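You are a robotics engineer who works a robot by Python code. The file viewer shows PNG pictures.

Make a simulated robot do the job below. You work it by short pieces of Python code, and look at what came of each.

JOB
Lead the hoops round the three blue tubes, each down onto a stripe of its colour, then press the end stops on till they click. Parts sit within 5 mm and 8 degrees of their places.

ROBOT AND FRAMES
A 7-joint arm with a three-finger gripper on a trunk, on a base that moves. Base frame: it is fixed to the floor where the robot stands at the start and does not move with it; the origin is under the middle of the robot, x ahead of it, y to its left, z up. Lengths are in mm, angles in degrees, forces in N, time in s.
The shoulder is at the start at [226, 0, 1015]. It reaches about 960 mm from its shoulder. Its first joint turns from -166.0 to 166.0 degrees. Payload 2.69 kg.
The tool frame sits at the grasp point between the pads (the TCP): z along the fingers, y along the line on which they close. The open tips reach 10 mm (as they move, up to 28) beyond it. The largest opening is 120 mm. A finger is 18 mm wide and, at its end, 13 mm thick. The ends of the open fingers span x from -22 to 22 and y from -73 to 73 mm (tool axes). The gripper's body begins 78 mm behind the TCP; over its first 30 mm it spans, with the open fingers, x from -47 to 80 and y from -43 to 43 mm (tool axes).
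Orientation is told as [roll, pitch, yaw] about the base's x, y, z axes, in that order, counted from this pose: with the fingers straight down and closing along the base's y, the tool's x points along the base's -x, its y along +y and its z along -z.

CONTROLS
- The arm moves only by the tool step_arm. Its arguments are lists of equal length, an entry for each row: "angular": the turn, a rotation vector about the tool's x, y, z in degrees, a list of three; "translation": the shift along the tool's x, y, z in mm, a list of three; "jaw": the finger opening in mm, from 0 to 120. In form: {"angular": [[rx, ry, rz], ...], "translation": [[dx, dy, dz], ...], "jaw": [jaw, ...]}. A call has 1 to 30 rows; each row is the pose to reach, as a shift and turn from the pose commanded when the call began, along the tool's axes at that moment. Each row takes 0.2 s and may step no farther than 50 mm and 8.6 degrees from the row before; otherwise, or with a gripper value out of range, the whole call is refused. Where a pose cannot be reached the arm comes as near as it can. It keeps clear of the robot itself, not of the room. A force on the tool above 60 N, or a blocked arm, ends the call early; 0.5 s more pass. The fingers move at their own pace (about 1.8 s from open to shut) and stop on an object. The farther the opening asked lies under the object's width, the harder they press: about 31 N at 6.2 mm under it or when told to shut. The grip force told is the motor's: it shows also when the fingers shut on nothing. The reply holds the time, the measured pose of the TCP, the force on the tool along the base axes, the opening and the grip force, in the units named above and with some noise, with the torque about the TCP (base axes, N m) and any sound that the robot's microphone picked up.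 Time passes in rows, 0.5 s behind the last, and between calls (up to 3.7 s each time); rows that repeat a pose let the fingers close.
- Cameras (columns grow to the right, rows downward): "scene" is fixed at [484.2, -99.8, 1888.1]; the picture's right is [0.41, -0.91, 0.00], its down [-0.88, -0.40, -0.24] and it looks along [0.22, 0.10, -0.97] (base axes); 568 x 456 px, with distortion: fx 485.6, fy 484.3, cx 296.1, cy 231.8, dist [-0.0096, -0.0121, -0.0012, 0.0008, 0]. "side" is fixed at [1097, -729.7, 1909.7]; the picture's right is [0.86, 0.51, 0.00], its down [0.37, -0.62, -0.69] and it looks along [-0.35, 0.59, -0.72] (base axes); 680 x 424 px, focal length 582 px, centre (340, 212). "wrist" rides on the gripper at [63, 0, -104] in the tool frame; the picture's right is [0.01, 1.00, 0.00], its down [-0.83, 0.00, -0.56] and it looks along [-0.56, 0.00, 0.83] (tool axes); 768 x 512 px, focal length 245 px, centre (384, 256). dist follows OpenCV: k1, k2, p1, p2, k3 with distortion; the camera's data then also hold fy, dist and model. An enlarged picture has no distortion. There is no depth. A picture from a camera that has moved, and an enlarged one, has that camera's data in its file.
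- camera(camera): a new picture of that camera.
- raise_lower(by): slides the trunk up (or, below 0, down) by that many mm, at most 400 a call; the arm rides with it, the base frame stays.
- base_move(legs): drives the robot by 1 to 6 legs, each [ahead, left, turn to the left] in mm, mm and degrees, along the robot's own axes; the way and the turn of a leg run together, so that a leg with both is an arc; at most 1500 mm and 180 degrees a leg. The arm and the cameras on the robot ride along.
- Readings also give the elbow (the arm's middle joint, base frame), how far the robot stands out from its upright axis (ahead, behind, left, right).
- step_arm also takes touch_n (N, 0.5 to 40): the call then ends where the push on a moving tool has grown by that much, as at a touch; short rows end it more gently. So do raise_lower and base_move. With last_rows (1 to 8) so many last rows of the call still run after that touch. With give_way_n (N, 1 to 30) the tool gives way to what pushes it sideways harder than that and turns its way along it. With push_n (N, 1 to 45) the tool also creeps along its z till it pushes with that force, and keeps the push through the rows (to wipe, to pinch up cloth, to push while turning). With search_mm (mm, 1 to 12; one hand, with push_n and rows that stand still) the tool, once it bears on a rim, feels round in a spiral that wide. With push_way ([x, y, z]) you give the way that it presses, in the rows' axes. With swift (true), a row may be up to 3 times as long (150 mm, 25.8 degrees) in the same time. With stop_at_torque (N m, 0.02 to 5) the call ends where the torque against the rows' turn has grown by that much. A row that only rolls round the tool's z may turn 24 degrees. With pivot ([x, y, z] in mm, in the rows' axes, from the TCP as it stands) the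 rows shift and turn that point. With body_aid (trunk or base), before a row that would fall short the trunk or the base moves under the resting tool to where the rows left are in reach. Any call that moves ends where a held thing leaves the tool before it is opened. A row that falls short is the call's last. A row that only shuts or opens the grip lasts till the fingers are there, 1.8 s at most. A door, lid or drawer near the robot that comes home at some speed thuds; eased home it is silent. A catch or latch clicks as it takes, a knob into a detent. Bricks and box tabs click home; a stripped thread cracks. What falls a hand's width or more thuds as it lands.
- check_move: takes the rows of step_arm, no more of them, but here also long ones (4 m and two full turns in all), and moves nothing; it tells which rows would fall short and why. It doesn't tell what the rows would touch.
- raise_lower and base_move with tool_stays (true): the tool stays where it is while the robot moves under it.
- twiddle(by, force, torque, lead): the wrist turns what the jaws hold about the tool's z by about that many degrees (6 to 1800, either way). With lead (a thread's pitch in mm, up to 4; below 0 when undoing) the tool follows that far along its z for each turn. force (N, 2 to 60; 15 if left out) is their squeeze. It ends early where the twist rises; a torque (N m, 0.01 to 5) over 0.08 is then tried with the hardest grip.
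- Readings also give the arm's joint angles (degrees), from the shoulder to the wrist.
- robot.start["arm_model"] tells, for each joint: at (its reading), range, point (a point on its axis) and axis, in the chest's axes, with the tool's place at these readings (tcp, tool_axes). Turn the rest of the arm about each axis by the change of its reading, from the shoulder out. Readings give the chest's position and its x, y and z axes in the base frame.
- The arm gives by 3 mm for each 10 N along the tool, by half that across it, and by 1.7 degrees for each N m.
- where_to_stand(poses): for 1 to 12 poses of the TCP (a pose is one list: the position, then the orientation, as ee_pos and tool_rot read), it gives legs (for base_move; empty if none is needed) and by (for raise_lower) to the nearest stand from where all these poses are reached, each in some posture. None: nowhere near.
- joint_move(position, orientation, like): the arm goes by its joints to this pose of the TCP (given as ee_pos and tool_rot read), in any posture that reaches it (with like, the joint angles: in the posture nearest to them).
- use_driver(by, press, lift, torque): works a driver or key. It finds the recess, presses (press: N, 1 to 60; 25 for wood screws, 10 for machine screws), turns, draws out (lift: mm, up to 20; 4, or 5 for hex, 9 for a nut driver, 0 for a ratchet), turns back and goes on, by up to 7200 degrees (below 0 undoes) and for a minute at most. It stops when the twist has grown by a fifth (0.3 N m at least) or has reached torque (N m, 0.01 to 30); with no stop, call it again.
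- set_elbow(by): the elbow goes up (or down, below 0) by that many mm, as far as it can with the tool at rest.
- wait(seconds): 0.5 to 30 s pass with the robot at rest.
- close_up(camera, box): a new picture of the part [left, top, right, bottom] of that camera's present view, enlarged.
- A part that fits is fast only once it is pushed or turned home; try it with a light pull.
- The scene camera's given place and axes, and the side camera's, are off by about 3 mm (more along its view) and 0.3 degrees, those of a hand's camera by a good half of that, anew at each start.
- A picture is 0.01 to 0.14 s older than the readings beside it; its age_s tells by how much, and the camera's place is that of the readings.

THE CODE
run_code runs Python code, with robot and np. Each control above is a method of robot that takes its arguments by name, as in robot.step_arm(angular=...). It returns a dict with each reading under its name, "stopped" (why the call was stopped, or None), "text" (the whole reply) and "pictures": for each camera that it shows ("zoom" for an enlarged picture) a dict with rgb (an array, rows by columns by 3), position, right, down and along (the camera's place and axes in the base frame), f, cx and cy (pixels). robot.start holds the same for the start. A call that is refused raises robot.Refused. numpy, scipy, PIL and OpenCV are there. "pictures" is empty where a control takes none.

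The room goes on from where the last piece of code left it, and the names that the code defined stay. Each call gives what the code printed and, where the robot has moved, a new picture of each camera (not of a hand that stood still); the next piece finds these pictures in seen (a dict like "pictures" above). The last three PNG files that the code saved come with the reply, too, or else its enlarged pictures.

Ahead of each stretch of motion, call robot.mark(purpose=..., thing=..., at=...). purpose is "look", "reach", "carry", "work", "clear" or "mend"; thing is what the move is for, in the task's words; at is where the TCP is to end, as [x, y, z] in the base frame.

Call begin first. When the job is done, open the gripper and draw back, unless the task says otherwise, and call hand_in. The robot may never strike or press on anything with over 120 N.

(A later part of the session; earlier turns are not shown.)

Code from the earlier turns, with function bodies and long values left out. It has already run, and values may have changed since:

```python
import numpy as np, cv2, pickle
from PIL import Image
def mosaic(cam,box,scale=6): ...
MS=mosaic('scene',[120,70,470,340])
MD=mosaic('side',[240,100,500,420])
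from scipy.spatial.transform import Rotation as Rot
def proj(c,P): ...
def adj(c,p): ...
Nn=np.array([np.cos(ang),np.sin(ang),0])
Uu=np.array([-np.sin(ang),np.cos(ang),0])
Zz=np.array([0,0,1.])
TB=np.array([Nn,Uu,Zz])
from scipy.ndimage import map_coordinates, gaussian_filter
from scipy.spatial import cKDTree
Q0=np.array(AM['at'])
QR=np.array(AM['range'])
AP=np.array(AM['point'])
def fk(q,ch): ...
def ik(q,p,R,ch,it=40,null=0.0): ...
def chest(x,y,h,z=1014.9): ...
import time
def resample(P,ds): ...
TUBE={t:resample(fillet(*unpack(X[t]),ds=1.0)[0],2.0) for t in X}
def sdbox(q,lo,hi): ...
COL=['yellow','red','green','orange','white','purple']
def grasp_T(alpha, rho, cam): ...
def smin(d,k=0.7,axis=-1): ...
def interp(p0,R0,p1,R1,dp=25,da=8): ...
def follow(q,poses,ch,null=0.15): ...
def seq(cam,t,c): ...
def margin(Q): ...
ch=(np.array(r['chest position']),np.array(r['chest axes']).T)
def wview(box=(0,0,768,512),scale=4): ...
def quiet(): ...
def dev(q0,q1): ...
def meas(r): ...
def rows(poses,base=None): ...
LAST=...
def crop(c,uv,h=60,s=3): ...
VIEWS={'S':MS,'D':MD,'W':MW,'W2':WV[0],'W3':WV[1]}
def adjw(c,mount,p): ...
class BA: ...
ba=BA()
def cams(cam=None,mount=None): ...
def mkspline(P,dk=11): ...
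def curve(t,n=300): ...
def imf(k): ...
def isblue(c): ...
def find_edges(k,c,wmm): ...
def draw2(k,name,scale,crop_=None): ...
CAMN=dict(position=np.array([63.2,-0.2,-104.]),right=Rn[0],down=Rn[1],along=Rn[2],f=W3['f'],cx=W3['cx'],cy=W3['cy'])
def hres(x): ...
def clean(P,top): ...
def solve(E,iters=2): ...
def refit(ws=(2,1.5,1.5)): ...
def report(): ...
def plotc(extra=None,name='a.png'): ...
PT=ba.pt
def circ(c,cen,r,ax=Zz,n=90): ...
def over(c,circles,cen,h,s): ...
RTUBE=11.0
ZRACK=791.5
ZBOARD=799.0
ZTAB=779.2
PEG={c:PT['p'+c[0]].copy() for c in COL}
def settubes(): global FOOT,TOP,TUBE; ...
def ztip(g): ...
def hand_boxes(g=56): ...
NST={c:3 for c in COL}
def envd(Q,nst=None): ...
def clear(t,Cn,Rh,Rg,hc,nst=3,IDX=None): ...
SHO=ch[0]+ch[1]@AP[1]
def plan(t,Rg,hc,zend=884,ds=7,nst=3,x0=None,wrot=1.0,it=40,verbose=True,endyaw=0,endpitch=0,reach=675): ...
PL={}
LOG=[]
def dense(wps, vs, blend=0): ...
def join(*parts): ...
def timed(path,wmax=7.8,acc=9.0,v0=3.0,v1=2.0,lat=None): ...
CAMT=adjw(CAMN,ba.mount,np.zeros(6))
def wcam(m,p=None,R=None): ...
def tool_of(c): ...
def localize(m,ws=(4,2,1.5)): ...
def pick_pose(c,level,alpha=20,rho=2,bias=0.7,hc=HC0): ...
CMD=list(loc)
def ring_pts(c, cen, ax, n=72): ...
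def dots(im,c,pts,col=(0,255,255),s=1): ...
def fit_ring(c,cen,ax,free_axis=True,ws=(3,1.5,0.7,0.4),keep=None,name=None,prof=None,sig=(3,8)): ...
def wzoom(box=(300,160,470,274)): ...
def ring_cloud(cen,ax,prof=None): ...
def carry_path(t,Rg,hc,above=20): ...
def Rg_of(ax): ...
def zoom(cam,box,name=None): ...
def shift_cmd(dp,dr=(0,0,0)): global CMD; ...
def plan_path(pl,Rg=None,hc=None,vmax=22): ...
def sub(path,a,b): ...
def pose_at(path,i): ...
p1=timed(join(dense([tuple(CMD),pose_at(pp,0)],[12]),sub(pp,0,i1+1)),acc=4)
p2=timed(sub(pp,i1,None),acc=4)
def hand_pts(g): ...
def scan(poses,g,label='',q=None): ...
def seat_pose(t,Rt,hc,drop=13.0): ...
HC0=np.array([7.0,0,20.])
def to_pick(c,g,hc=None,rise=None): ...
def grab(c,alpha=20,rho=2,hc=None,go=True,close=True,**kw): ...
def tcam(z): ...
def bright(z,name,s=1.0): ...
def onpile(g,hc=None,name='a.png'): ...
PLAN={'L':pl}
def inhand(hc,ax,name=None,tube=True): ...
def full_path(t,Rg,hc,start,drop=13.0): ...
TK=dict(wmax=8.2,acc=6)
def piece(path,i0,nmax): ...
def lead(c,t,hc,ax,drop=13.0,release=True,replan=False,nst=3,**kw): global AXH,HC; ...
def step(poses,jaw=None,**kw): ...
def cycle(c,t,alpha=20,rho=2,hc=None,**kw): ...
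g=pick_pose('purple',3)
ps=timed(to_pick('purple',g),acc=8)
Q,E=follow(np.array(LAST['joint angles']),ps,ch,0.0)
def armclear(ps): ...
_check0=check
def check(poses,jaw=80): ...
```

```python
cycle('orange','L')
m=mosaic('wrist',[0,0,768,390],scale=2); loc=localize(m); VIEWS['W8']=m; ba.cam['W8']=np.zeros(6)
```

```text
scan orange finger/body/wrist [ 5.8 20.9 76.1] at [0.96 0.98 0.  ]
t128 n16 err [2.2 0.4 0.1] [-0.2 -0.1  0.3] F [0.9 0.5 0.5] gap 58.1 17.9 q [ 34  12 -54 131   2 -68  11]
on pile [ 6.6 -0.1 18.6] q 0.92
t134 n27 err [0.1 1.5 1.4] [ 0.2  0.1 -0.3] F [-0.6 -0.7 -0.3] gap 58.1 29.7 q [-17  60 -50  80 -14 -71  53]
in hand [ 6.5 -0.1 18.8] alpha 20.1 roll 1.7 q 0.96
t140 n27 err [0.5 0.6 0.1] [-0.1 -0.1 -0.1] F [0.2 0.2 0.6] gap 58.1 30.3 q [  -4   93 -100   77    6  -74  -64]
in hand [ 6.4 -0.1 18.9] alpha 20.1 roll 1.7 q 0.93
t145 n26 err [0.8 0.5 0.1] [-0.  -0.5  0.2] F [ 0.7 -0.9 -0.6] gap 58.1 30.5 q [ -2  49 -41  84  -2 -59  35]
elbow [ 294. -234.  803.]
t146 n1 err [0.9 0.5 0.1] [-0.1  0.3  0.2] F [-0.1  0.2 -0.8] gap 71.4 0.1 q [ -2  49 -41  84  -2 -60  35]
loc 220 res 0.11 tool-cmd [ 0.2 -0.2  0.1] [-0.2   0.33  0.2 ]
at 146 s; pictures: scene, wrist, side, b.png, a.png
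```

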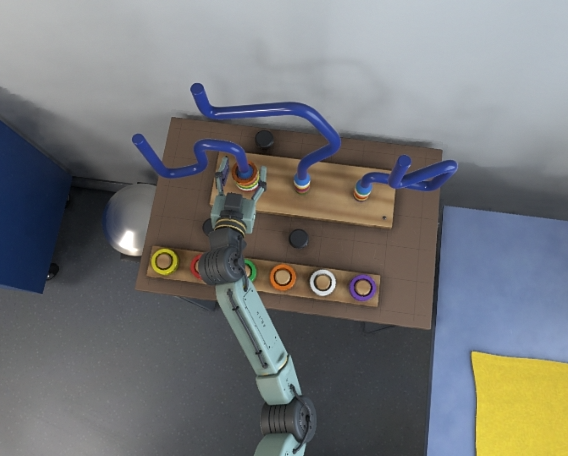

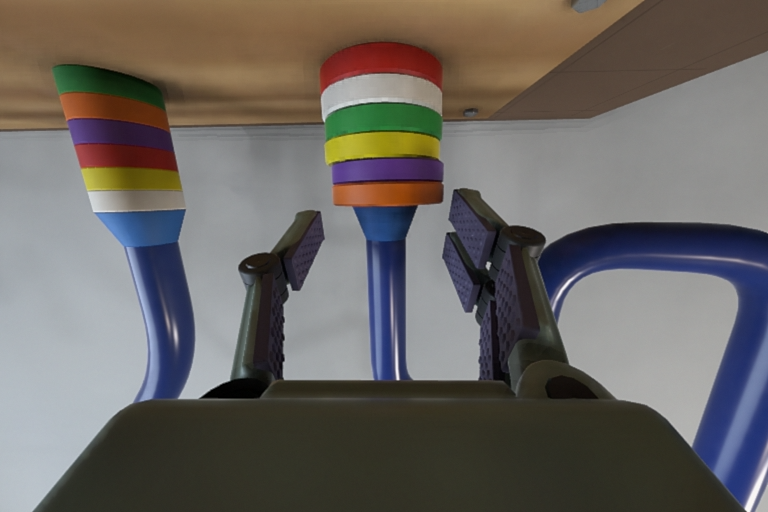

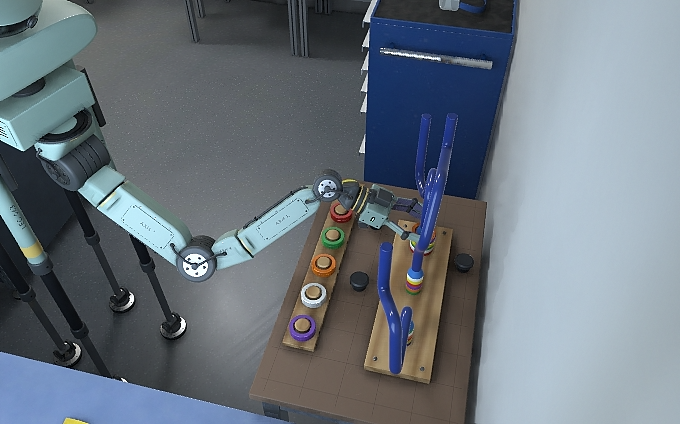

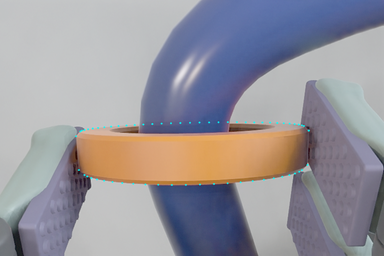

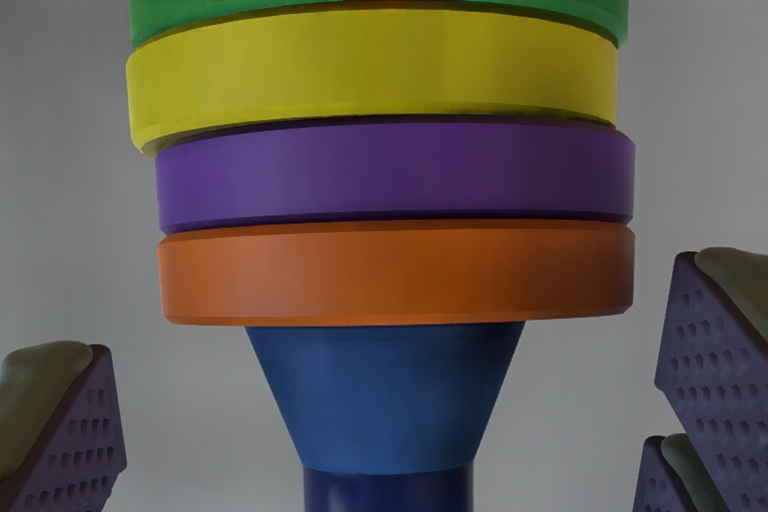

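```python
def refit_keep(ws=(2,1.5,1.5)):
    global PT,CAMT,ZRACK,ZBOARD,ZTAB,CMD
    old={k:v.copy() for k,v in ba.pt.items()}; oT={t:TUBE[t].copy() for t in TUBE}; oc=dict(CAMT)
    refit(ws); PT=ba.pt; settubes(); d=np.mean([ba.pt[k]-old[k] for k in ('tL','tM','tR','sFL','sFR','py','pp')],0); print('frame shift',TB@d,[(TB@(ba.pt[k]-old[k]-d)).round(1).tolist() for k in ('tL','tM','tR','sFL','sFR','py','pp')])
    for t in TUBE:
        F=resample(oT[t]+d,0.2); dd=cKDTree(F).query(TUBE[t][3:-3])[0]; print(t,'max change %.1f at'%dd.max(),(TB@TUBE[t][3+dd.argmax()]).round())
    CAMT=adjw(CAMN,ba.mount,np.zeros(6)); print('cam',CAMT['position']-oc['position'])
    ZRACK+=d[2]; ZBOARD+=d[2]; ZTAB+=d[2]; CMD=[CMD[0]+d,CMD[1]]
    for c_ in COL: PEG[c_]=PEG[c_]+d
refit_keep(); loc=localize(VIEWS['W8'])
def table(pl,k=2): print(np.c_[pl['C']@TB.T,pl['ro'],pl['x'],pl['ch'].min(1),pl['cf'],pl['cb'].min(1),pl['ce'].min(1)][::k].round().astype(int))
hcR=np.array([7.0,0,20.5])
PL['R',20]=plan('R',grasp_T(20,4,'down'),hcR,nst=2,x0=PL['R',20]['x']); table(PL['R',20])
```

```text
r 11.06 {'S': (1345, 0.3), 'D': (921, 0.43), 'W': (296, 0.14), 'W2': (234, 0.13), 'W3': (1328, 0.12), 'W4': (391, 0.09), 'W5': (456, 0.12), 'W6': (178, 0.08), 'W7': (790, 0.19), 'W8': (219, 0.08)} lm 0.59
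{'S': [-0.32, -0.96, 0.01, 0.27, 0.07, 0.02], 'D': [-0.76, -3.31, -2.92, -0.01, 0.03, 0.09], 'W': [0.28, 0.56, 0.38, 0.0, -0.0, 0.06], 'W2': [0.18, -0.23, 0.07, 0.03, -0.0, -0.07], 'W3': [0.69, 0.14, 0.75, 0.04, -0.04, -0.03], 'W4': [-0.15, 0.04, 0.23, -0.11, -0.05, -0.04], 'W5': [-0.69, 0.17, 1.04, -0.1, -0.05, -0.0], 'W6': [-0.08, -0.27, 0.31, -0.01, -0.01, 0.02], 'W7': [0.2, -0.22, -0.95, 0.01, 0.06, -0.04], 'W8': [-0.02, -0.65, -0.27, 0.02, -0.02, 0.02]} [-1.32 -1.29 -0.97  0.03 -0.18  0.16]
frame shift [-0.11  0.23 -0.3 ] [[-0.2, 0.0, 0.1], [0.1, 0.2, -0.1], [0.4, 0.0, -0.2], [-0.2, 0.1, -0.0], [0.1, -0.1, -0.1], [-0.3, -0.1, 0.1], [0.1, -0.2, 0.1]]
L max change 0.4 at [771. 107. 955.]
M max change 0.8 at [ 813. -200.  950.]
R max change 0.8 at [ 808. -473.  963.]
cam [ 0.1  -0.18 -0.31]
loc 220 res 0.08 tool-cmd [0.5 0.  0.1] [-0.13  0.26  0.23]
R it 6 cost 1228 hoop 2.2 finger 2.6 body 15.4 env 14.7 roll -111.0 98.0 pitch -29.0 -0.0 yaw -16.0 44.0
[[ 762 -368 1149    0    0    0    0   -1   -3    9   17   88   18   88   37   99]
 [ 762 -368 1135    0    0    0    0   -2   -3    9   17   17   17   17   33   99]
 [ 762 -368 1121    0    0    0    0   -3   -3    9   17   17   17   16   29   99]
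 [ 762 -368 1108    0    0    0    0   -4   -3    9   17   17   17   15   25   99]
 [ 762 -368 1094    0    0    0    0   -5   -4    8   17   17   17   15   25   99]
 [ 762 -368 1080    0    0    0   -1   -7   -4    8   17   17   17   15   26   99]
 [ 762 -368 1066    0    0    0   -3  -10   -5    8   16   17   17   16   28   99]
 [ 762 -369 1052   -1    0    0  -11  -13   -6    7   10   16   16   17   31   99]
 [ 763 -372 1039  -15    0    2  -29  -17   -9    6    7   12   14   15   31   99]
 [ 765 -379 1030  -61    0    4  -56  -23  -14    5    9    6   14   13   30   99]
 [ 769 -389 1028 -105   -1    2  -79  -25  -16    5   11    5   16   12   28   99]
 [ 774 -402 1032 -117    0    0  -97  -24  -11    6   14    8   17   11   24   99]
 [ 779 -413 1038 -120    0    0 -107  -23   -3    7   15   11   17   11   18   99]
 [ 783 -425 1045 -126    0    0 -111  -25    6    7   15   17   17   10   15   99]
 [ 786 -436 1053 -121    0   -1 -108  -26   17    7   15   16   12    9   22   99]
 [ 790 -448 1057 -103   -1   -1  -97  -28   28    7   15   15    7    7   29   99]
 [ 794 -460 1055  -70   -3   -3  -77  -29   36    4   13   13    6    5   30   99]
 [ 799 -467 1047  -30   -3   -3  -56  -28   42    3   13   11    5    3   28   99]
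 [ 801 -472 1036   -5   -2   -1  -38  -24   40    2   15   10    5    3   26   99]
 [ 804 -474 1023    0   -1    1  -25  -19   27    4   18    9    7    4   21   99]
 [ 805 -473 1009    0    0    0  -13  -15   21    6   18   13   13    8   19   99]
 [ 806 -473  995    0    0    0   -4  -13   20    8   17   16   16   17   19   99]
 [ 807 -473  981   -1    0    0    0  -12   19    8   17   17   17   17   25   99]
 [ 808 -473  967   -1    0    0    2  -12   18    8   17   17   17   15   27  132]
 [ 809 -473  953    1    0    0    5  -13   18    8   17   17   17   13   27  113]
 [ 809 -473  939    0    0    0   12  -14   17    7   16   17   13   11   27   92]
 [ 809 -470  926   11   -1   -2   25  -15   18    6   14   14    6    6   28   67]
 [ 808 -464  915   42   -3   -4   39  -14   23    4   13   13    4    4   31   43]
 [ 809 -454  909   79   -2   -3   54  -13   25    3   13   12    4    4   30   17]
 [ 811 -441  908   99   -1   -1   69  -10   18    4   16   11    6    4   25   15]
 [ 812 -427  909  102    0    0   85   -7   14    6   17   13   12    7   22   16]
 [ 812 -413  912  102    0    0   95   -5   10    8   17   16   16   14   22   21]
 [ 812 -400  915  102    0    0   98   -4    7    8   17   17   17   17   26   34]
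 [ 812 -386  918  102    0    0   98   -4    3    8   17   17   17   17   26   49]
 [ 812 -373  921  102    0    0   93   -5    0    8   17   15   16   17   28   58]
 [ 812 -359  922   92    0    1   81   -6   -2    7   14   13   16   16   26   73]
 [ 811 -346  919   62    0    2   60   -6   -3    7   11    9   15   15   24   88]
 [ 812 -338  910   25    0    2   38   -5   -4    6   13    7   15   14   23   78]
 [ 812 -334  897    4    0    1   18   -3   -3    7   15    9   16   14   22   65]
 [ 812 -333  883    0    0    0    0    0    0    9   17   11   17   16   20   58]]
at 146 s; pictures: none, as the robot has not moved
```

```python
def plan(t,Rg,hc,zend=884,ds=6,nst=3,x0=None,wrot=1.0,it=40,verbose=True,endyaw=0,endpitch=0,reach=675,wdir=0.8,tgt=5.5,envm=16):
    P=TUBE[t]; P=np.vstack([P[0]+[0,0,10],P]); k=len(P)-np.argmax(P[::-1,2]>zend); C=resample(P[:k+1],ds); N=len(C)
    if x0 is not None and len(x0)!=N: x0=np.stack([np.interp(np.linspace(0,1,N),np.linspace(0,1,len(x0)),x0[:,i]) for i in range(5)],1)
    T=np.gradient(C,axis=0); T/=np.linalg.norm(T,axis=1,keepdims=True)
    E1=Nn-T*(T@Nn)[:,None]; E1/=np.linalg.norm(E1,axis=1,keepdims=True); E2=np.cross(T,E1)
    ro=np.degrees(np.unwrap(np.arctan2(T@Uu,-T[:,2])))
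    IDX=np.argsort(np.linalg.norm(TUBE[t][None]-C[:,None],axis=-1),axis=1)[:,:80]
    def build(x):
        x=x.reshape(N,5); Cn=C+E1*x[:,:1]+E2*x[:,1:2]
        Rh=TB.T@Rot.from_euler('XYZ',x[:,2:5],degrees=True).as_matrix(); return x,Cn,Rh
    def rs(x):
        x,Cn,Rh=build(x); ch,cf,cb,ce,Pt,Rt=clear(t,Cn,Rh,Rg,hc,nst,IDX)
        wr=np.linalg.norm(Pt-Rt[:,:,2]*235.4-SHO,axis=1)
        r=np.c_[np.exp(np.minimum((tgt-ch)/2.0,5))*2,np.exp(np.minimum((tgt-cf)/2.0,5))*2,np.maximum(0,16-cb)*0.7,np.maximum(0,envm-ce)*0.9,x[:,:2]*0.08,(Rt[:,:,2]@np.array([Uu,Zz]).T)*wdir,np.maximum(0,wr-reach)*0.6]
        bc=np.zeros((N,5)); bc[0]=x[0]*[2,2,.5,.3,0]; bc[-1]=(x[-1]-[0,0,0,endpitch,endyaw])*[5,5,1,1,.7]
        d1=np.zeros((N,6)); d1[:-1,:3]=np.diff(x[:,2:5],axis=0)*[0.13,0.3,0.3]*wrot; d1[:-1,3:]=np.diff(Rt[:,:,2],axis=0)*18*wrot
        d2=np.zeros((N,5)); d2[1:-1,:3]=np.diff(x[:,2:5],2,axis=0)*0.3; d2[1:-1,3:5]=np.diff(x[:,:2],2,axis=0)*0.8
        return np.c_[r,bc,d1,d2].ravel()
    if x0 is None:
        x0=np.zeros((N,5)); x0[:,2]=gaussian_filter(ro,1.5,mode='nearest')
    x=x0.ravel().copy(); r=rs(x); m=len(r)//N; lam=0.3; sc=np.tile([1,1,.1,.1,.1],N); slow=0
    for k in range(it):
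        J=np.zeros((N*m,N*5))
        for g in range(3):
            for j in range(5):
                h_=(0.05 if j<2 else 0.15)*(1 if k%2 else -1); xx=x.reshape(N,5).copy(); xx[g::3,j]+=h_; d=((rs(xx.ravel())-r)/h_).reshape(N,m)
                for i in range(g,N,3): a,b=max(0,i-1),min(N,i+2); J[a*m:b*m,i*5+j]=d[a:b].ravel()
        Hs=J.T@J; gr=J.T@r; c0=r@r
        for _ in range(6):
            xn=x-np.linalg.solve(Hs+lam*np.diag(sc),gr); rn=rs(xn)
            if rn@rn<c0: x,r=xn,rn; lam/=2.5; break
            lam=min(lam*4,300)
        slow=slow+1 if c0-r@r<3e-4*c0 else 0
        if slow>=3: break
    x,Cn,Rh=build(x); ch,cf,cb,ce,Pt,Rt=clear(t,Cn,Rh,Rg,hc,nst); wr=np.linalg.norm(Pt-Rt[:,:,2]*235.4-SHO,axis=1)
    if verbose: print(t,'it',k,'cost %.0f'%(r@r/2),'hoop %.1f finger %.1f body %.1f env %.1f reach %.0f'%(ch.min(),cf.min(),cb.min(),ce.min(),wr.max()),'roll',x[:,2].min().round(),x[:,2].max().round(),'pitch',x[:,3].min().round(),x[:,3].max().round(),'yaw',x[:,4].min().round(),x[:,4].max().round())
    return dict(x=x,C=Cn,Rh=Rh,Pt=Pt,Rt=Rt,ch=ch,cf=cf,cb=cb,ce=ce,ro=ro,Rg=Rg,hc=hc,wr=wr)
print(TB@SHO); x0=PL['R',20]['x']; t0=time.time()
A1=plan('R',grasp_T(20,4,'down'),hcR,nst=2,x0=x0,reach=700,wrot=0.7)
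A2=plan('R',grasp_T(20,4,'down'),hcR,nst=2,x0=x0,reach=800,wrot=0.7)
A3=plan('R',grasp_T(12,4,'down'),hcR,nst=2,x0=x0,reach=700,wrot=0.7)
print(time.time()-t0)
```

```text
[   8.66 -180.59 1014.72]
R it 9 cost 1284 hoop 1.8 finger 2.1 body 15.3 env 15.2 reach 713 roll -111.0 99.0 pitch -30.0 -0.0 yaw -18.0 40.0
R it 18 cost 392 hoop 3.6 finger 4.3 body 15.5 env 14.9 reach 803 roll -113.0 100.0 pitch -34.0 -0.0 yaw -22.0 61.0
R it 15 cost 1742 hoop 1.5 finger 1.7 body 19.2 env 14.8 reach 716 roll -112.0 98.0 pitch -28.0 -0.0 yaw -18.0 37.0
19.43005895614624
at 146 s; pictures: none, as the robot has not moved
```

```python
i=A2['wr'].argmax(); print(TB@(A2['Pt'][i]-A2['Rt'][i][:,2]*235.4))
SHO0=SHO.copy(); AA={}
for sh in [(45,-290,1015),(45,-320,1015)]:
    SHO=np.array(sh,float)@TB; AA[sh]=plan('R',grasp_T(20,4,'down'),hcR,nst=2,x0=A2['x'],reach=685,wrot=0.7,tgt=5.8)
SHO=np.array([45,-290,1015.])@TB
A4=plan('R',grasp_T(26,4,'down'),hcR,nst=2,x0=A2['x'],reach=685,wrot=0.7,tgt=5.8)
table(AA[(45,-290,1015)],3)
```

```text
[ 650.23 -640.69 1159.22]
R it 13 cost 624 hoop 3.1 finger 3.6 body 15.4 env 14.3 reach 691 roll -115.0 101.0 pitch -34.0 -0.0 yaw -27.0 55.0
R it 11 cost 539 hoop 3.4 finger 3.9 body 15.5 env 14.3 reach 690 roll -115.0 100.0 pitch -34.0 -0.0 yaw -26.0 57.0
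R it 10 cost 524 hoop 3.3 finger 3.8 body 15.1 env 14.5 reach 689 roll -112.0 100.0 pitch -34.0 -0.0 yaw -24.0 57.0
[[ 762 -368 1149    0    0    0    0    0   -3   10   17   88   18   88   37   99]
 [ 762 -368 1131    0    0    0    0   -1   -3    9   17   17   17   16   32   99]
 [ 762 -368 1113    0    0    0    0   -2   -4    9   17   17   17   15   26   99]
 [ 762 -368 1095    0    0    0    0   -3   -4    9   17   17   17   15   23   99]
 [ 762 -368 1077    0    0    0    0   -5   -6    9   17   17   17   15   25   99]
 [ 762 -368 1059    0    0    0   -4   -8   -8    8   13   17   17   16   28   99]
 [ 762 -370 1041  -10    0    2  -24  -13  -14    6    8   13   15   16   30   99]
 [ 765 -379 1030  -67    0    4  -60  -22  -23    5   11    7   14   13   30   99]
 [ 771 -394 1029 -112   -1    1  -90  -25  -25    6   13    6   17   12   27   99]
 [ 777 -410 1036 -118    0    0 -108  -22  -12    8   15    9   17   12   24   99]
 [ 783 -425 1045 -126    0    0 -115  -24    2    7   16   17   16   12   16   99]
 [ 788 -439 1054 -118    0   -1 -108  -28   23    7   16   16    9   10   22   99]
 [ 794 -455 1057  -85   -1   -2  -80  -33   46    7   15   15    8    7   32   99]
 [ 799 -467 1049  -34   -3   -2  -48  -33   54    4   13   12    7    5   30   99]
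 [ 802 -473 1034   -3   -2    0  -27  -26   51    3   16   10    7    4   27   99]
 [ 805 -474 1016    0    0    1  -13  -16   46    6   17   12   12    7   25   99]
 [ 806 -473  998    0    0    0   -4  -10   32    8   17   16   16   17   26   99]
 [ 807 -473  980   -1    0    0    0   -8   23    9   17   17   17   16   25   99]
 [ 808 -473  962    1    0    0    2   -8   22    8   17   17   17   15   25  134]
 [ 809 -473  943    0    0    0    7   -9   26    8   16   17   16   13   25  110]
 [ 810 -471  926   11    0   -1   21  -10   36    7   16   16    8    9   28   72]
 [ 810 -462  912   54   -1   -3   45  -11   41    5   14   14    8    6   31   19]
 [ 811 -446  908   93   -1   -2   63   -4   35    4   15   12    9    4   25   15]
 [ 811 -428  909  102    0    0   82   -3   15    6   17   12   11    6   20   16]
 [ 812 -411  913  102    0    0   97   -2    9    8   17   17   17   14   21   24]
 [ 812 -393  917  102    0    0  101   -2    4    9   17   17   17   16   24   41]
 [ 812 -375  920  102    0    0   97   -3    0    8   17   17   17   17   26   57]
 [ 812 -358  922   90    0    1   81   -5   -3    8   12   13   16   16   26   78]
 [ 811 -342  916   46    0    2   51   -5   -6    7   12    7   15   15   24   91]
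 [ 812 -335  901    8    0    1   23   -3   -5    7   14    7   16   14   23   71]
 [ 812 -333  883    0    0    0    0    0    0    9   17   10   17   16   20   59]]
at 146 s; pictures: none, as the robot has not moved
```

```python
def grip_report(alpha,rho,hc,level):
    R=grasp_T(alpha,rho,'down'); f=lambda P:(R@(np.array(P)-hc))
    print('a',alpha,'rho',rho,'hc',hc,'| over rack: finger corner %.1f thumb inner %.1f outer(open 72) %.1f'%(f([22,29,27])[2]+10*level-5,f([9,-29,27])[2]+10*level-5,f([9,-49,25])[2]+10*level-5),'| thumb edge at tangent %.1f'%(f([9,-29,hc[2]])[2]+f([9,-29,hc[2]])[0]*np.tan(np.radians(alpha))),'tip beyond %.1f'%f([9,-29,27])[0])
SHO=np.array([48,-310,1015.])@TB
for al,rho,hc in [(20,5,np.array([8.5,0,21.5])),(26,4.5,np.array([8.3,0,21.5])),(32,4,np.array([8.3,0,21.5]))]:
    grip_report(al,rho,hc,2); AA[al]=plan('R',grasp_T(al,rho,'down'),hc,nst=2,x0=A4['x'],reach=685,wrot=0.7,tgt=5.8)
```

```text
a 20 rho 5 hc [ 8.5  0.  21.5] | over rack: finger corner 3.0 thumb inner 10.1 outer(open 72) 9.1 | thumb edge at tangent -3.1 tip beyond 5.0
R it 13 cost 679 hoop 3.1 finger 3.7 body 15.3 env 13.4 reach 691 roll -116.0 101.0 pitch -36.0 -0.0 yaw -30.0 57.0
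a 26 rho 4.5 hc [ 8.3  0.  21.5] | over rack: finger corner 2.6 thumb inner 9.7 outer(open 72) 9.0 | thumb edge at tangent -3.1 tip beyond 4.6
R it 10 cost 554 hoop 3.3 finger 4.0 body 15.1 env 14.1 reach 690 roll -113.0 100.0 pitch -35.0 -0.0 yaw -27.0 60.0
a 32 rho 4 hc [ 8.3  0.  21.5] | over rack: finger corner 2.5 thumb inner 9.5 outer(open 72) 9.1 | thumb edge at tangent -2.8 tip beyond 4.3
R it 11 cost 468 hoop 3.6 finger 4.3 body 13.8 env 14.4 reach 688 roll -112.0 100.0 pitch -35.0 -0.0 yaw -29.0 63.0
at 146 s; pictures: none, as the robot has not moved
```

```python
PLAN['R']=AA[26]; HCR=np.array([8.3,0,21.3])
p,R=CMD; R1=TB.T@grasp_T(24,3,'down'); h0=p+R@HC0
ps=timed(dense([(p,R),(p-Nn*40+Zz*16,R),(np.array([625,-90,885.])@TB-R1@HC0,R1)],[22,35],10),acc=8); scan(ps,72); print(check(ps,72))
robot.mark(purpose='reach',thing='purple hoop',at=pick_pose('purple',2,26,4.5,hc=HCR)[0].round().tolist())
r0=step(ps)
def basemove(dn,du):
    global CMD,ch,SHO,LAST
    r0=LAST; d=np.array([dn,du,0.])@TB; h=np.radians(r0['robot x, y, heading'][2]); leg=[float(d[0]*np.cos(h)+d[1]*np.sin(h)),float(-d[0]*np.sin(h)+d[1]*np.cos(h)),0]
    r=robot.base_move(legs=[leg]); LAST=r; print(r['stopped'],r['robot x, y, heading'],r['joint angles'],r['elbow'])
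    c0=(np.array(r0['chest position']),np.array(r0['chest axes']).T); ch=(np.array(r['chest position']),np.array(r['chest axes']).T); SHO=ch[0]+ch[1]@AP[1]
    dR=ch[1]@np.linalg.inv(c0[1]); dR=Rot.from_rotvec(Rot.from_matrix(dR).as_rotvec()*[0,0,1]).as_matrix()
    CMD=[ch[0]*[1,1,0]+c0[0]*[0,0,1]+dR@(CMD[0]-c0[0]),dR@CMD[1]]; print('shoulder',TB@SHO,'read-cmd',TB@(meas(r)[0]-CMD[0]))
m=mosaic('wrist',[0,0,768,390],scale=2); l0=localize(m)
basemove(39,-129)
m=mosaic('wrist',[0,0,768,390],scale=3); l1=localize(m); M9=m; quiet()
```

```text
scan  finger/body/wrist [ 7.4 25.5 84.8] at [0. 0. 0.]
every row is in reach
t148 n10 err [ 0.4 -0.   0.5] [ 0.2 -0.1  0.2] F [ 0.1 -0.6  0.2] gap 71.4 0.0 q [  9  32 -44 125  -2 -85  28]
loc 923 res 0.33 tool-cmd [ 0.7 -0.1  0.2] [ 0.24 -0.07  0.11]
None [-86.5, -281.6, -0.2] [9.1, 31.8, -44.2, 124.7, -1.9, -85.2, 28.2] [345.5, -292.0, 728.4]
shoulder [  46.96 -308.55 1017.4 ] read-cmd [ 2.14  1.54 -0.71]
loc 912 res 0.16 tool-cmd [ 1.5  1.  -0.1] [ 0.24 -0.05  0.1 ]
at 150 s; pictures: scene, wrist, side, q.png
```

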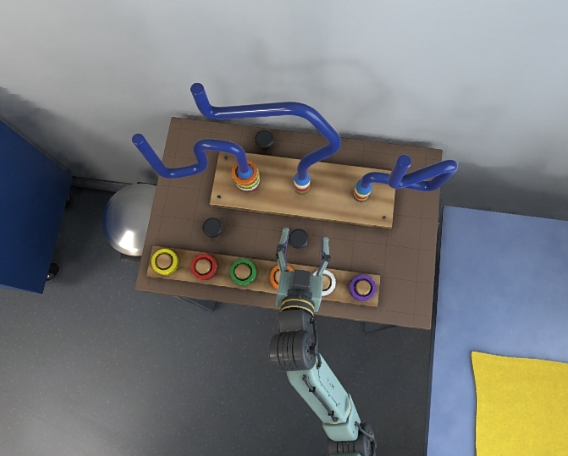

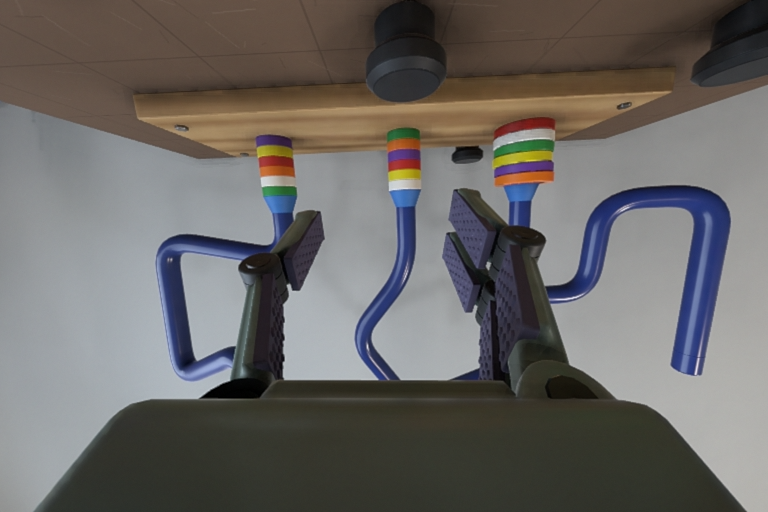

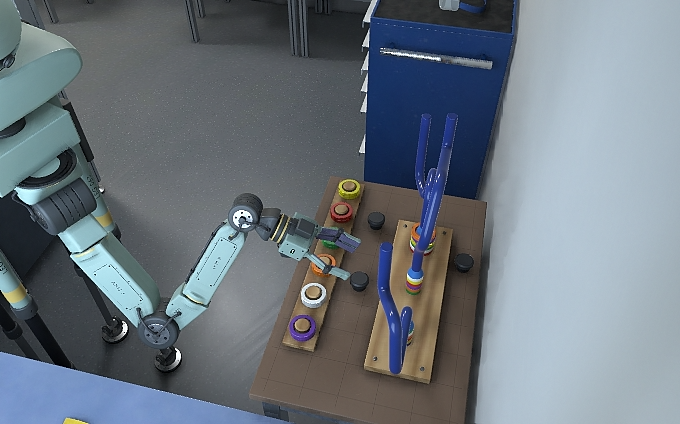

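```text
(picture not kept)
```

```python
shift_cmd((1.3,1.0,-0.2),(0.05,0.05,0.12)); VIEWS['W9']=M9; ba.cam['W9']=np.zeros(6)
STOPV=wcam(mosaic('wrist',[340,0,500,180],scale=6),*l1)
g=pick_pose('purple',2,26,4.5,hc=HCR); hg=g[0]+g[1]@HCR
ps=timed(dense([tuple(CMD),(g[0]+Zz*62+Nn*6,g[1]),(g[0]+Zz*22,g[1]),g],[38,22,10],9),acc=8); scan(ps,72); print(check(ps,72))
step(ps,72)
h,a,q=onpile(g,HCR)
m=mosaic('wrist',[0,170,768,390],scale=3); loc=localize(m); VIEWS['W10']=m; ba.cam['W10']=np.zeros(6); print(TB@np.array(LAST['elbow']))
```

```text
scan  finger/body/wrist [  3.9  22.  100.6] at [0.98 0.98 0.98]
every row is in reach
t153 n12 err [0.7 1.  0.2] [ 0.1 -0.3 -0.1] F [-1.1  0.2  0. ] gap 71.4 0.1 q [ 29   7 -37 136  12 -77   1]
on pile [ 7.1 -0.5 20.4] q 0.95
loc 855 res 0.21 tool-cmd [ 0.9 -0.4 -0.7] [ 0.21 -0.16 -0.04]
[ 111.9  -348.97  662.9 ]
at 153 s; pictures: scene, wrist, side, a.png
```

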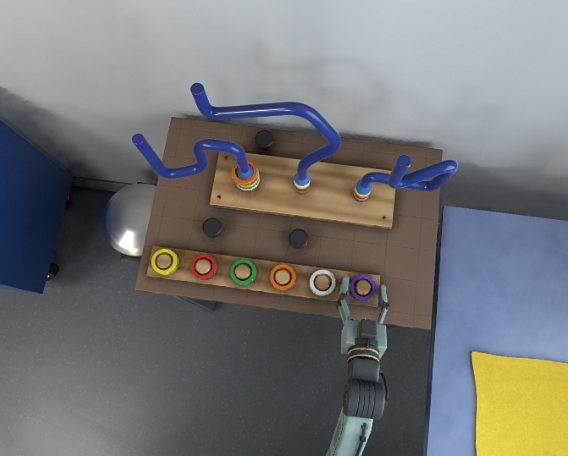

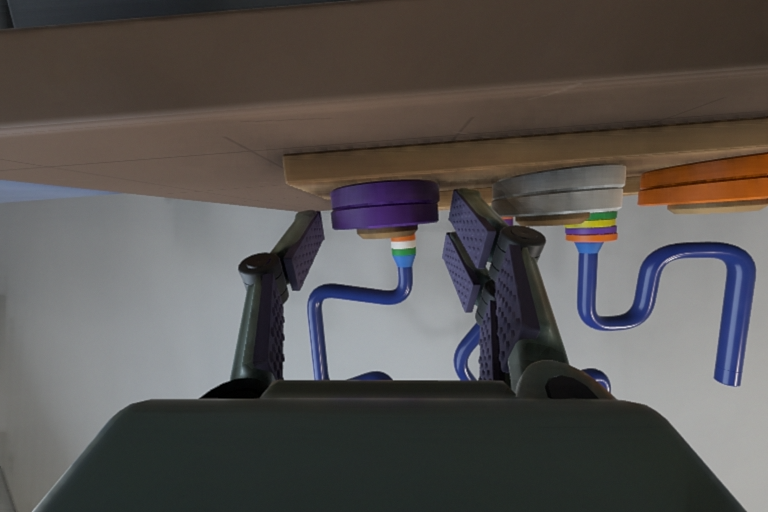

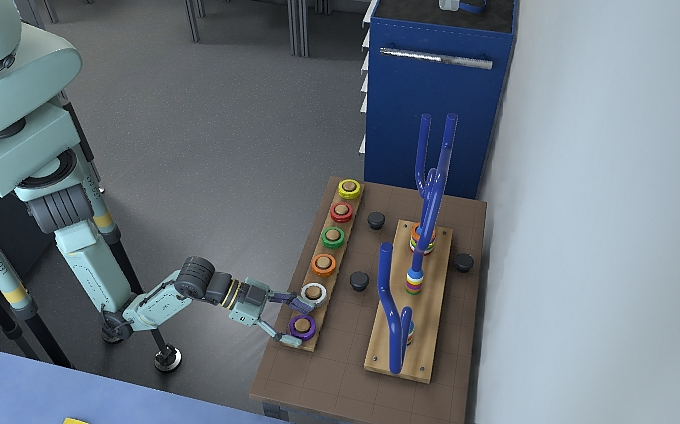

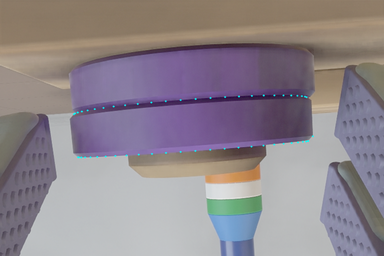

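```python
shift_cmd((0.4,-0.1,-0.2),(0.1,-0.1,0)); g2=(g[0]+np.array([-0.6,0,0.4])@TB,g[1])
step([g2,g2],[66,53]); h,a,q=onpile(g2,HCR,'b.png')
assert 56<LAST['finger_gap']<60
NST['purple']=1; Rg=Rg_of(a); path,j0,npp=full_path('R',Rg,h,tuple(CMD)); p0=pose_at(path,j0)
j=int(np.argmin(np.linalg.norm(path[0][:j0]-(p0[0]+Zz*11),axis=1))); ps=timed(sub(path,0,j+1),**TK); print(check(ps,49.5))
robot.mark(purpose='carry',thing='purple hoop',at=path[0][-1].round().tolist())
step(ps,[53]*6+[49.5]*(len(ps)-6))
hc1,ax1,q=inhand(h,a,'a.png',tube=False)
m=mosaic('wrist',[0,0,768,390],scale=3); loc=localize(m); VIEWS['W11']=m; ba.cam['W11']=np.zeros(6)
```

```text
t154 n2 err [0.2 1.5 1.4] [ 0.1 -0.3 -0.1] F [ 0.1  0.3 -0.3] gap 57.3 18.1 q [ 29   7 -37 136  12 -77   2]
on pile [ 9.8  0.7 17.9] q 0.85
every row is in reach
t159 n19 err [-0.9 -1.   0.8] [-0.  -0.3  0.2] F [-0.2 -0.1 -0.4] gap 57.3 30.2 q [  8  76 -24  91  24 -94  23]
in hand [ 7.8 -0.2 21.9] alpha 25.8 roll 4.7 q 0.97
loc 397 res 0.37 tool-cmd [ 0.4 -0.7  0.3] [0.08 0.13 0.47]
at 159 s; pictures: scene, wrist, side, b.png, a.png
```

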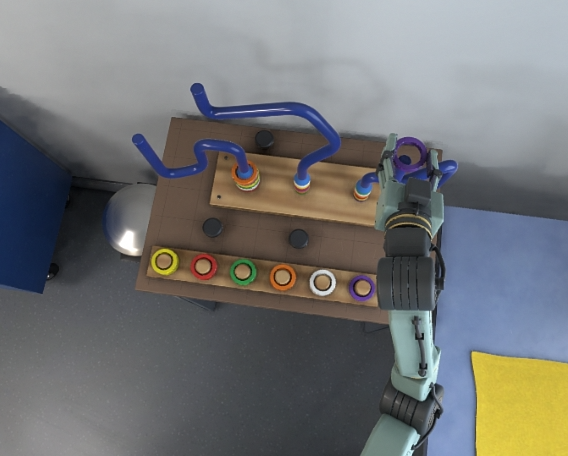

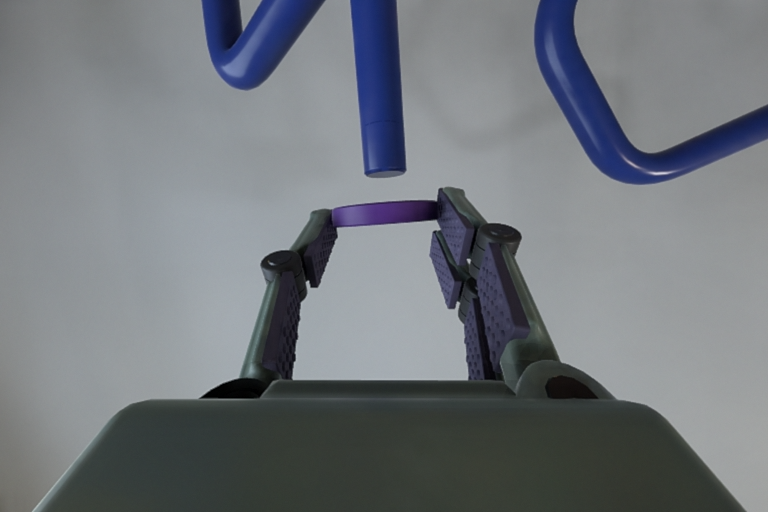

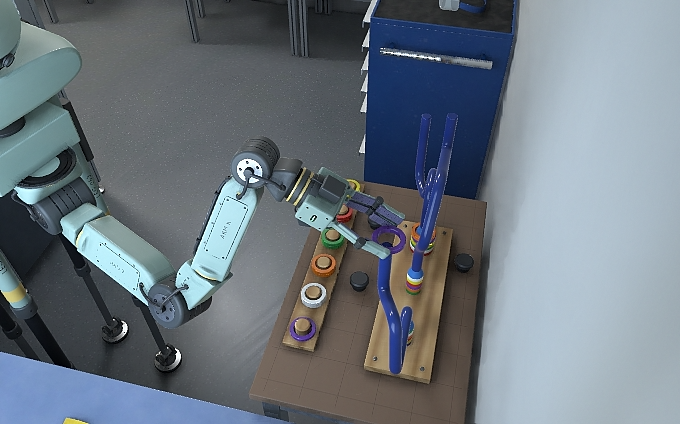

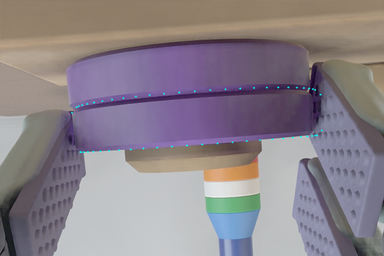

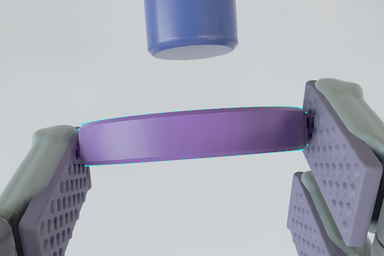

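```python
refit_keep((2.5,2,1.5,1.5)); loc=localize(VIEWS['W11'])
def ringover(name='a.png',P=None):
    p,R=P or CMD; cen=p+R@HC; ax=R@AXH; ims=[]
    for cam,k,base in (('side','D',MD),('scene','S',MS)):
        b=adj(robot.start['pictures'][cam],ba.cam[k]); uv=proj(b,cen); z=adj(zoom(cam,[uv[0]-30,uv[1]-30,uv[0]+30,uv[1]+30]),ba.cam[k]); im=z['rgb'].copy()
        dots(im,z,ring_cloud(cen,ax,[(28,5),(20.5,5),(28,-5)])[::5]); ims.append(im[:424,(im.shape[1]-440)//2:][:,:440])
    Image.fromarray(np.hstack(ims)).save(name)
HC,AXH=hc1,ax1; ringover(P=loc)
PLAN['R']=plan('R',Rg_of(ax1),hc1,nst=2,x0=PLAN['R']['x'],reach=685,wrot=0.7,tgt=5.8)
path,j0,npp=full_path('R',Rg_of(ax1),hc1,tuple(CMD)); path=join(dense([tuple(CMD),pose_at(path,j0)],[12]),sub(path,j0,None))
ps=timed(path,**TK); print(len(ps)); Q,E=follow(np.array(LAST['joint angles']),ps,ch,0.0); print(Q[::6].round().astype(int),E.max(),np.abs(np.diff(Q,axis=0)).max(0).round()); print(armclear(ps),_check0(ps[2::3][:30],49.5))
```

```text
r 11.05 {'S': (1335, 0.3), 'D': (921, 0.45), 'W': (294, 0.14), 'W2': (234, 0.13), 'W3': (1337, 0.12), 'W4': (390, 0.1), 'W5': (454, 0.13), 'W6': (177, 0.08), 'W7': (792, 0.18), 'W8': (220, 0.07), 'W9': (936, 0.12), 'W10': (859, 0.17), 'W11': (395, 0.11)} lm 0.59
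{'S': [-0.52, -0.86, -0.18, 0.26, 0.05, 0.03], 'D': [-0.98, -2.99, -2.93, -0.01, 0.02, 0.09], 'W': [0.37, 0.61, 0.47, -0.01, -0.01, 0.08], 'W2': [0.18, -0.19, 0.1, 0.03, -0.01, -0.07], 'W3': [0.71, 0.22, 0.87, 0.01, -0.06, -0.05], 'W4': [-0.18, -0.01, 0.26, -0.14, -0.07, -0.04], 'W5': [-0.79, 0.19, 0.98, -0.12, -0.07, -0.0], 'W6': [-0.15, -0.31, 0.44, -0.01, -0.01, 0.02], 'W7': [0.05, -0.1, -0.7, -0.02, 0.04, -0.06], 'W8': [-0.08, -0.72, -0.1, -0.01, -0.03, 0.03], 'W9': [-0.67, 0.22, -0.62, 0.05, 0.08, 0.01], 'W10': [0.3, 0.06, 0.06, 0.04, 0.02, -0.01], 'W11': [0.57, -0.22, -0.69, 0.07, -0.01, 0.0]} [-1.29 -1.36 -0.95  0.03 -0.17  0.16]
frame shift [-0.06 -0.01  0.1 ] [[-0.0, -0.0, -0.1], [-0.1, 0.1, -0.1], [-0.0, 0.1, 0.0], [-0.0, -0.1, 0.1], [0.0, 0.0, 0.1], [0.0, -0.1, 0.0], [0.1, 0.0, 0.0]]
L max change 0.2 at [812. -59. 974.]
M max change 0.3 at [ 819. -245. 1017.]
R max change 3.4 at [ 789. -440. 1052.]
cam [0.05 0.03 0.05]
loc 395 res 0.11 tool-cmd [-0.3 -0.6 -0.1] [ 0.13 -0.06  0.33]
R it 9 cost 635 hoop 2.9 finger 3.6 body 16.0 env 14.2 reach 692 roll -113.0 100.0 pitch -35.0 -0.0 yaw -27.0 61.0
77
[[   8   76  -25   91   23  -95   23]
 [  13   56  -36  107    4  -82   25]
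 [  27   46  -58  108  -31  -51   13]
 [  46   65  -78  106  -24  -35  -10]
 [  45  118  -95   95   60  -37  -44]
 [  33  106  -82   50  125  -66  -99]
 [  40   95  -79   58  136  -52  -71]
 [  49   89  -90   79  130  -18  -34]
 [  33   57  -54   52  155  -51  -65]
 [  44   56  -72   78  161  -15  -20]
 [  43   95 -103   93  164   14   16]
 [  10  124 -147   99  164   28   17]
 [   5  124 -147  100  164   31  -17]] 190.69594328759666 [ 8. 14. 11.  8. 22. 11. 15.]
-19.265365747529373 every row is in reach
at 159 s; pictures: scene, wrist, side, a.png
```

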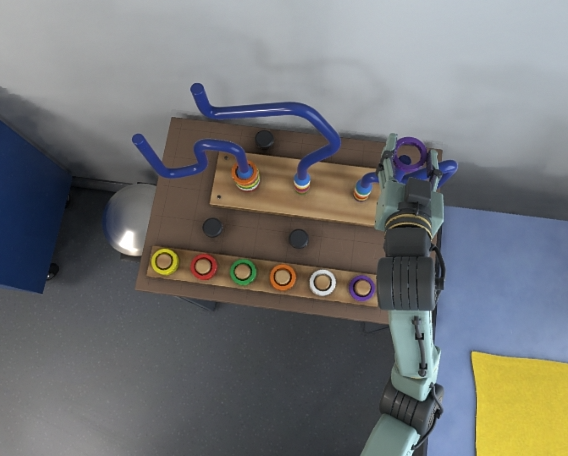

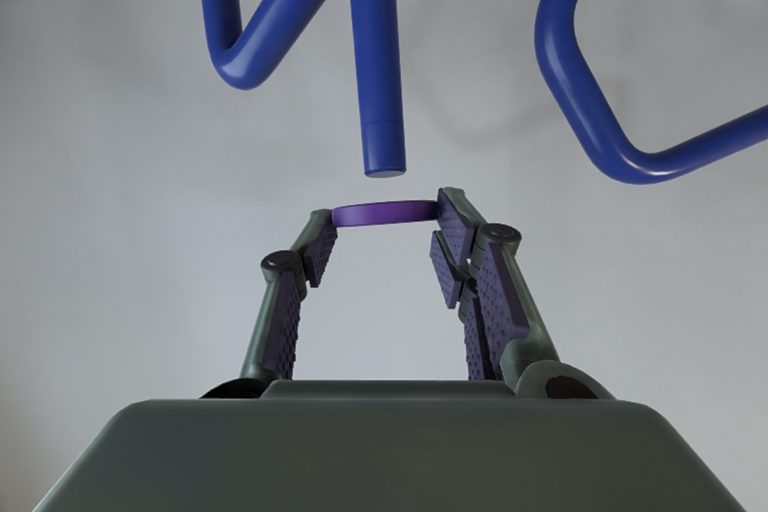

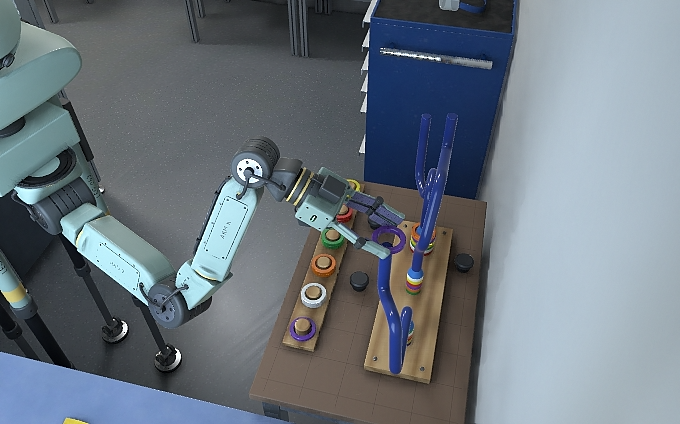

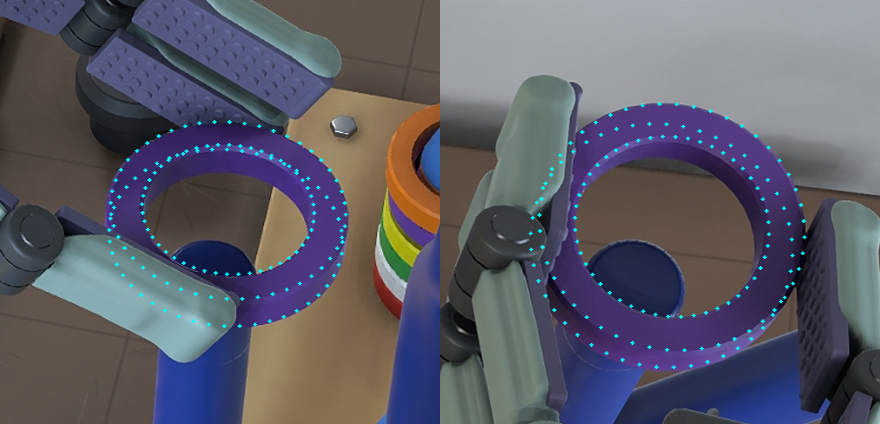

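```python
LP=p1+p2; LPp=np.array([p for p,R in LP]); LPR=np.array([R for p,R in LP])
def onL(c):
    d=np.linalg.norm(LPp-c[0],axis=1)+np.degrees(np.arccos(np.clip((np.einsum('nij,ij->n',LPR,c[1])-1)/2,-1,1))); return d.argmin(),d.min()
ch1=chest(-167.5,-169.4,0.0); ch1=(np.array([-40.1,-170.7,1015.0]),np.eye(3)); SEG=[]
for a_,b_ in zip(LOG[:-1],LOG[1:]):
    (i,d1),(j,d2)=onL(a_['cmd']),onL(b_['cmd'])
    if d1<25 and j>i+5:
        poses=LP[i+1:j+(d2>=25)]; poses=poses+interp(*poses[-1],*b_['cmd'],12,8); SEG.append((np.array(a_['q']),poses,np.array(b_['q'])))
print(len(SEG))
def swivel(q,ch_):
    pts=fk(q,ch_)[2]; d=pts[5]-pts[1]; d/=np.linalg.norm(d); e=pts[3]-pts[1]; e-=d*(e@d); dn=-Zz+d*d[2]; dn/=np.linalg.norm(dn); rt=np.cross(d,Zz); rt/=np.linalg.norm(rt); return np.degrees(np.arctan2(e@rt,e@dn))
MID=QR.mean(1); HW=(QR[:,1]-QR[:,0])/2
def follow2(q,poses,ch_,w,k,ref,its=3):
    Q=[];E=[]; Wi=1/np.array(w,float)
    for p,R in poses:
        for it in range(its):
            pp_,RR,pts,axs=fk(q,ch_); e=np.r_[(p-pp_)/300,Rot.from_matrix(R@RR.T).as_rotvec()]; J=np.vstack([np.cross(axs,pp_-pts).T/300,axs.T])
            Ji=(Wi[:,None]*J.T)@np.linalg.inv((J*Wi)@J.T+1e-5*np.eye(6)); dq=Ji@e
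            if it==0: dq+=(np.eye(7)-Ji@J)@(k*Wi*ref(q))
            q=np.clip(q+np.degrees(dq),QR[:,0],QR[:,1])
        Q.append(q);E.append(np.linalg.norm(e))
    return np.array(Q),np.array(E)
def score(w,k,ref): return np.array([swivel(follow2(a_,p_,ch1,w,k,ref)[0][-1],ch1)-swivel(b_,ch1) for a_,p_,b_ in SEG])
print('real',np.array([(swivel(a_,ch1),swivel(b_,ch1)) for a_,p_,b_ in SEG]).round().tolist())
refs={'mid':lambda q:np.radians(MID-q),'midn':lambda q:(MID-q)/HW**2*150,'home':lambda q:np.radians(Q0-q),'cub':lambda q:((MID-q)/HW)**3}
for w in ([1]*7,[1,1,1,1,.5,.5,.5],[1,1,1,1,.25,.25,.25]):
    print(w,'k0',score(w,0,refs['mid']).round())
    for nm in ('mid','midn','cub'):
        for k in (0.01,0.03,0.1): s_=score(w,k,refs[nm]); print('  ',nm,k,np.sqrt((s_**2).mean()).round(1),end=';')
    print()
```

```text
13
real [[83.0, 100.0], [100.0, 124.0], [124.0, 48.0], [55.0, 111.0], [111.0, 47.0], [56.0, 103.0], [103.0, 42.0], [54.0, 92.0], [92.0, 34.0], [44.0, 108.0], [108.0, 34.0], [41.0, 99.0], [99.0, 30.0]]
[1, 1, 1, 1, 1, 1, 1] k0 [ 0. 25.  1. -1.  1. -0.  0. -0.  0. -1. -0. -1.  0.]
   mid 0.01 13.2;   mid 0.03 30.1;   mid 0.1 54.7;   midn 0.01 9.6;   midn 0.03 20.9;   midn 0.1 48.6;   cub 0.01 6.9;   cub 0.03 8.3;   cub 0.1 18.5;
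[1, 1, 1, 1, 0.5, 0.5, 0.5] k0 [ -6.  10.  29. -23.  23. -20.  21. -16.  19. -29.  25. -27.  22.]
   mid 0.01 25.0;   mid 0.03 39.4;   mid 0.1 57.7;   midn 0.01 23.3;   midn 0.03 32.3;   midn 0.1 55.6;   cub 0.01 21.6;   cub 0.03 22.2;   cub 0.1 28.2;
[1, 1, 1, 1, 0.25, 0.25, 0.25] k0 [-11.  -3.  51. -38.  41. -32.  38. -26.  34. -49.  46. -43.  42.]
   mid 0.01 35.2;   mid 0.03 44.8;   mid 0.1 58.7;   midn 0.01 36.0;   midn 0.03 40.3;   midn 0.1 59.0;   cub 0.01 35.9;   cub 0.03 34.4;   cub 0.1 35.9;
at 159 s; pictures: none, as the robot has not moved
```

```python
def fol(q,ps,ch_=None): return follow2(np.array(q,float),ps,ch_ or ch,[1]*7,0,refs['mid'],4)
def with_swivel(q,sw,ch_=None):
    ch_=ch_ or ch; q=np.array(q,float); p,R,_,_=fk(q,ch_)
    for _ in range(200):
        d=sw-swivel(q,ch_)
        if abs(d)<0.5: break
        pp_,RR,pts,axs=fk(q,ch_); J=np.vstack([np.cross(axs,pp_-pts).T/300,axs.T]); n=np.linalg.svd(J)[2][-1]
        if (swivel(q+n*0.5,ch_)-swivel(q,ch_))*d<0: n=-n
        q,e=ik(q+n*min(abs(d),3),p,R,ch_,5)
    return q
def armclr(Q,ch_=None):
    ch_=ch_ or ch; tr=cKDTree(np.vstack(list(TUBE.values()))); o=[]
    for q in Q:
        pts=fk(q,ch_)[2]; S=pts[3]+np.linspace(0,1,10)[:,None]*(pts[5]-pts[3]); rad=np.linspace(62,46,10); qq=S@TB.T
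        o.append((np.minimum(np.minimum(envd(S),sdbox(qq,(-400,-1200,0),(830,-545,760))),tr.query(S)[0]-RTUBE)-rad).min())
    return np.array(o)
def summary(q,ps,lab='',ch_=None):
    ch_=ch_ or ch; Q,E=fol(q,ps,ch_); sw=np.array([swivel(x,ch_) for x in Q])
    print(lab,'err %.3f'%E.max(),'margin',margin(Q).round().astype(int),'min|q6| %.0f'%np.abs(Q[:,5]).min(),'step',np.abs(np.diff(Q,axis=0)).max().round(),'swivel',sw[::8].round().astype(int),round(sw[-1]),'clr %.0f'%armclr(Q,ch_).min()); return Q
qn=np.array(LAST['joint angles'])
for sw in (swivel(qn,ch),0,-20,-40,-60): Q=summary(with_swivel(qn,sw),ps,round(sw))
```

```text
27 err 0.713 margin [115   0   0  37   0  20  72] min|q6| 0 step 22.0 swivel [ 27  34  48 115  82 105  45  60 145 153] 153 clr -19
0 err 0.000 margin [123  33  59  37  38  16  78] min|q6| 18 step 23.0 swivel [ 0  8 22 64 40 39 17 34 60 79] 77 clr -22
-20 err 0.000 margin [134  40 107  37  64  18  75] min|q6| 19 step 13.0 swivel [-20  -8  11  35  12   5 -10  -4   7  17] 16 clr -25
-40 err 0.000 margin [118  41  99  37  86  14  67] min|q6| 19 step 12.0 swivel [-40 -25   3  16  -9 -17 -35 -31 -17  -7] -6 clr -19
-60 err 0.000 margin [105  34  69  37 106  11  56] min|q6| 20 step 10.0 swivel [-60 -43  -4   2 -25 -34 -56 -61 -39 -25] -24 clr -8
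at 159 s; pictures: none, as the robot has not moved
```

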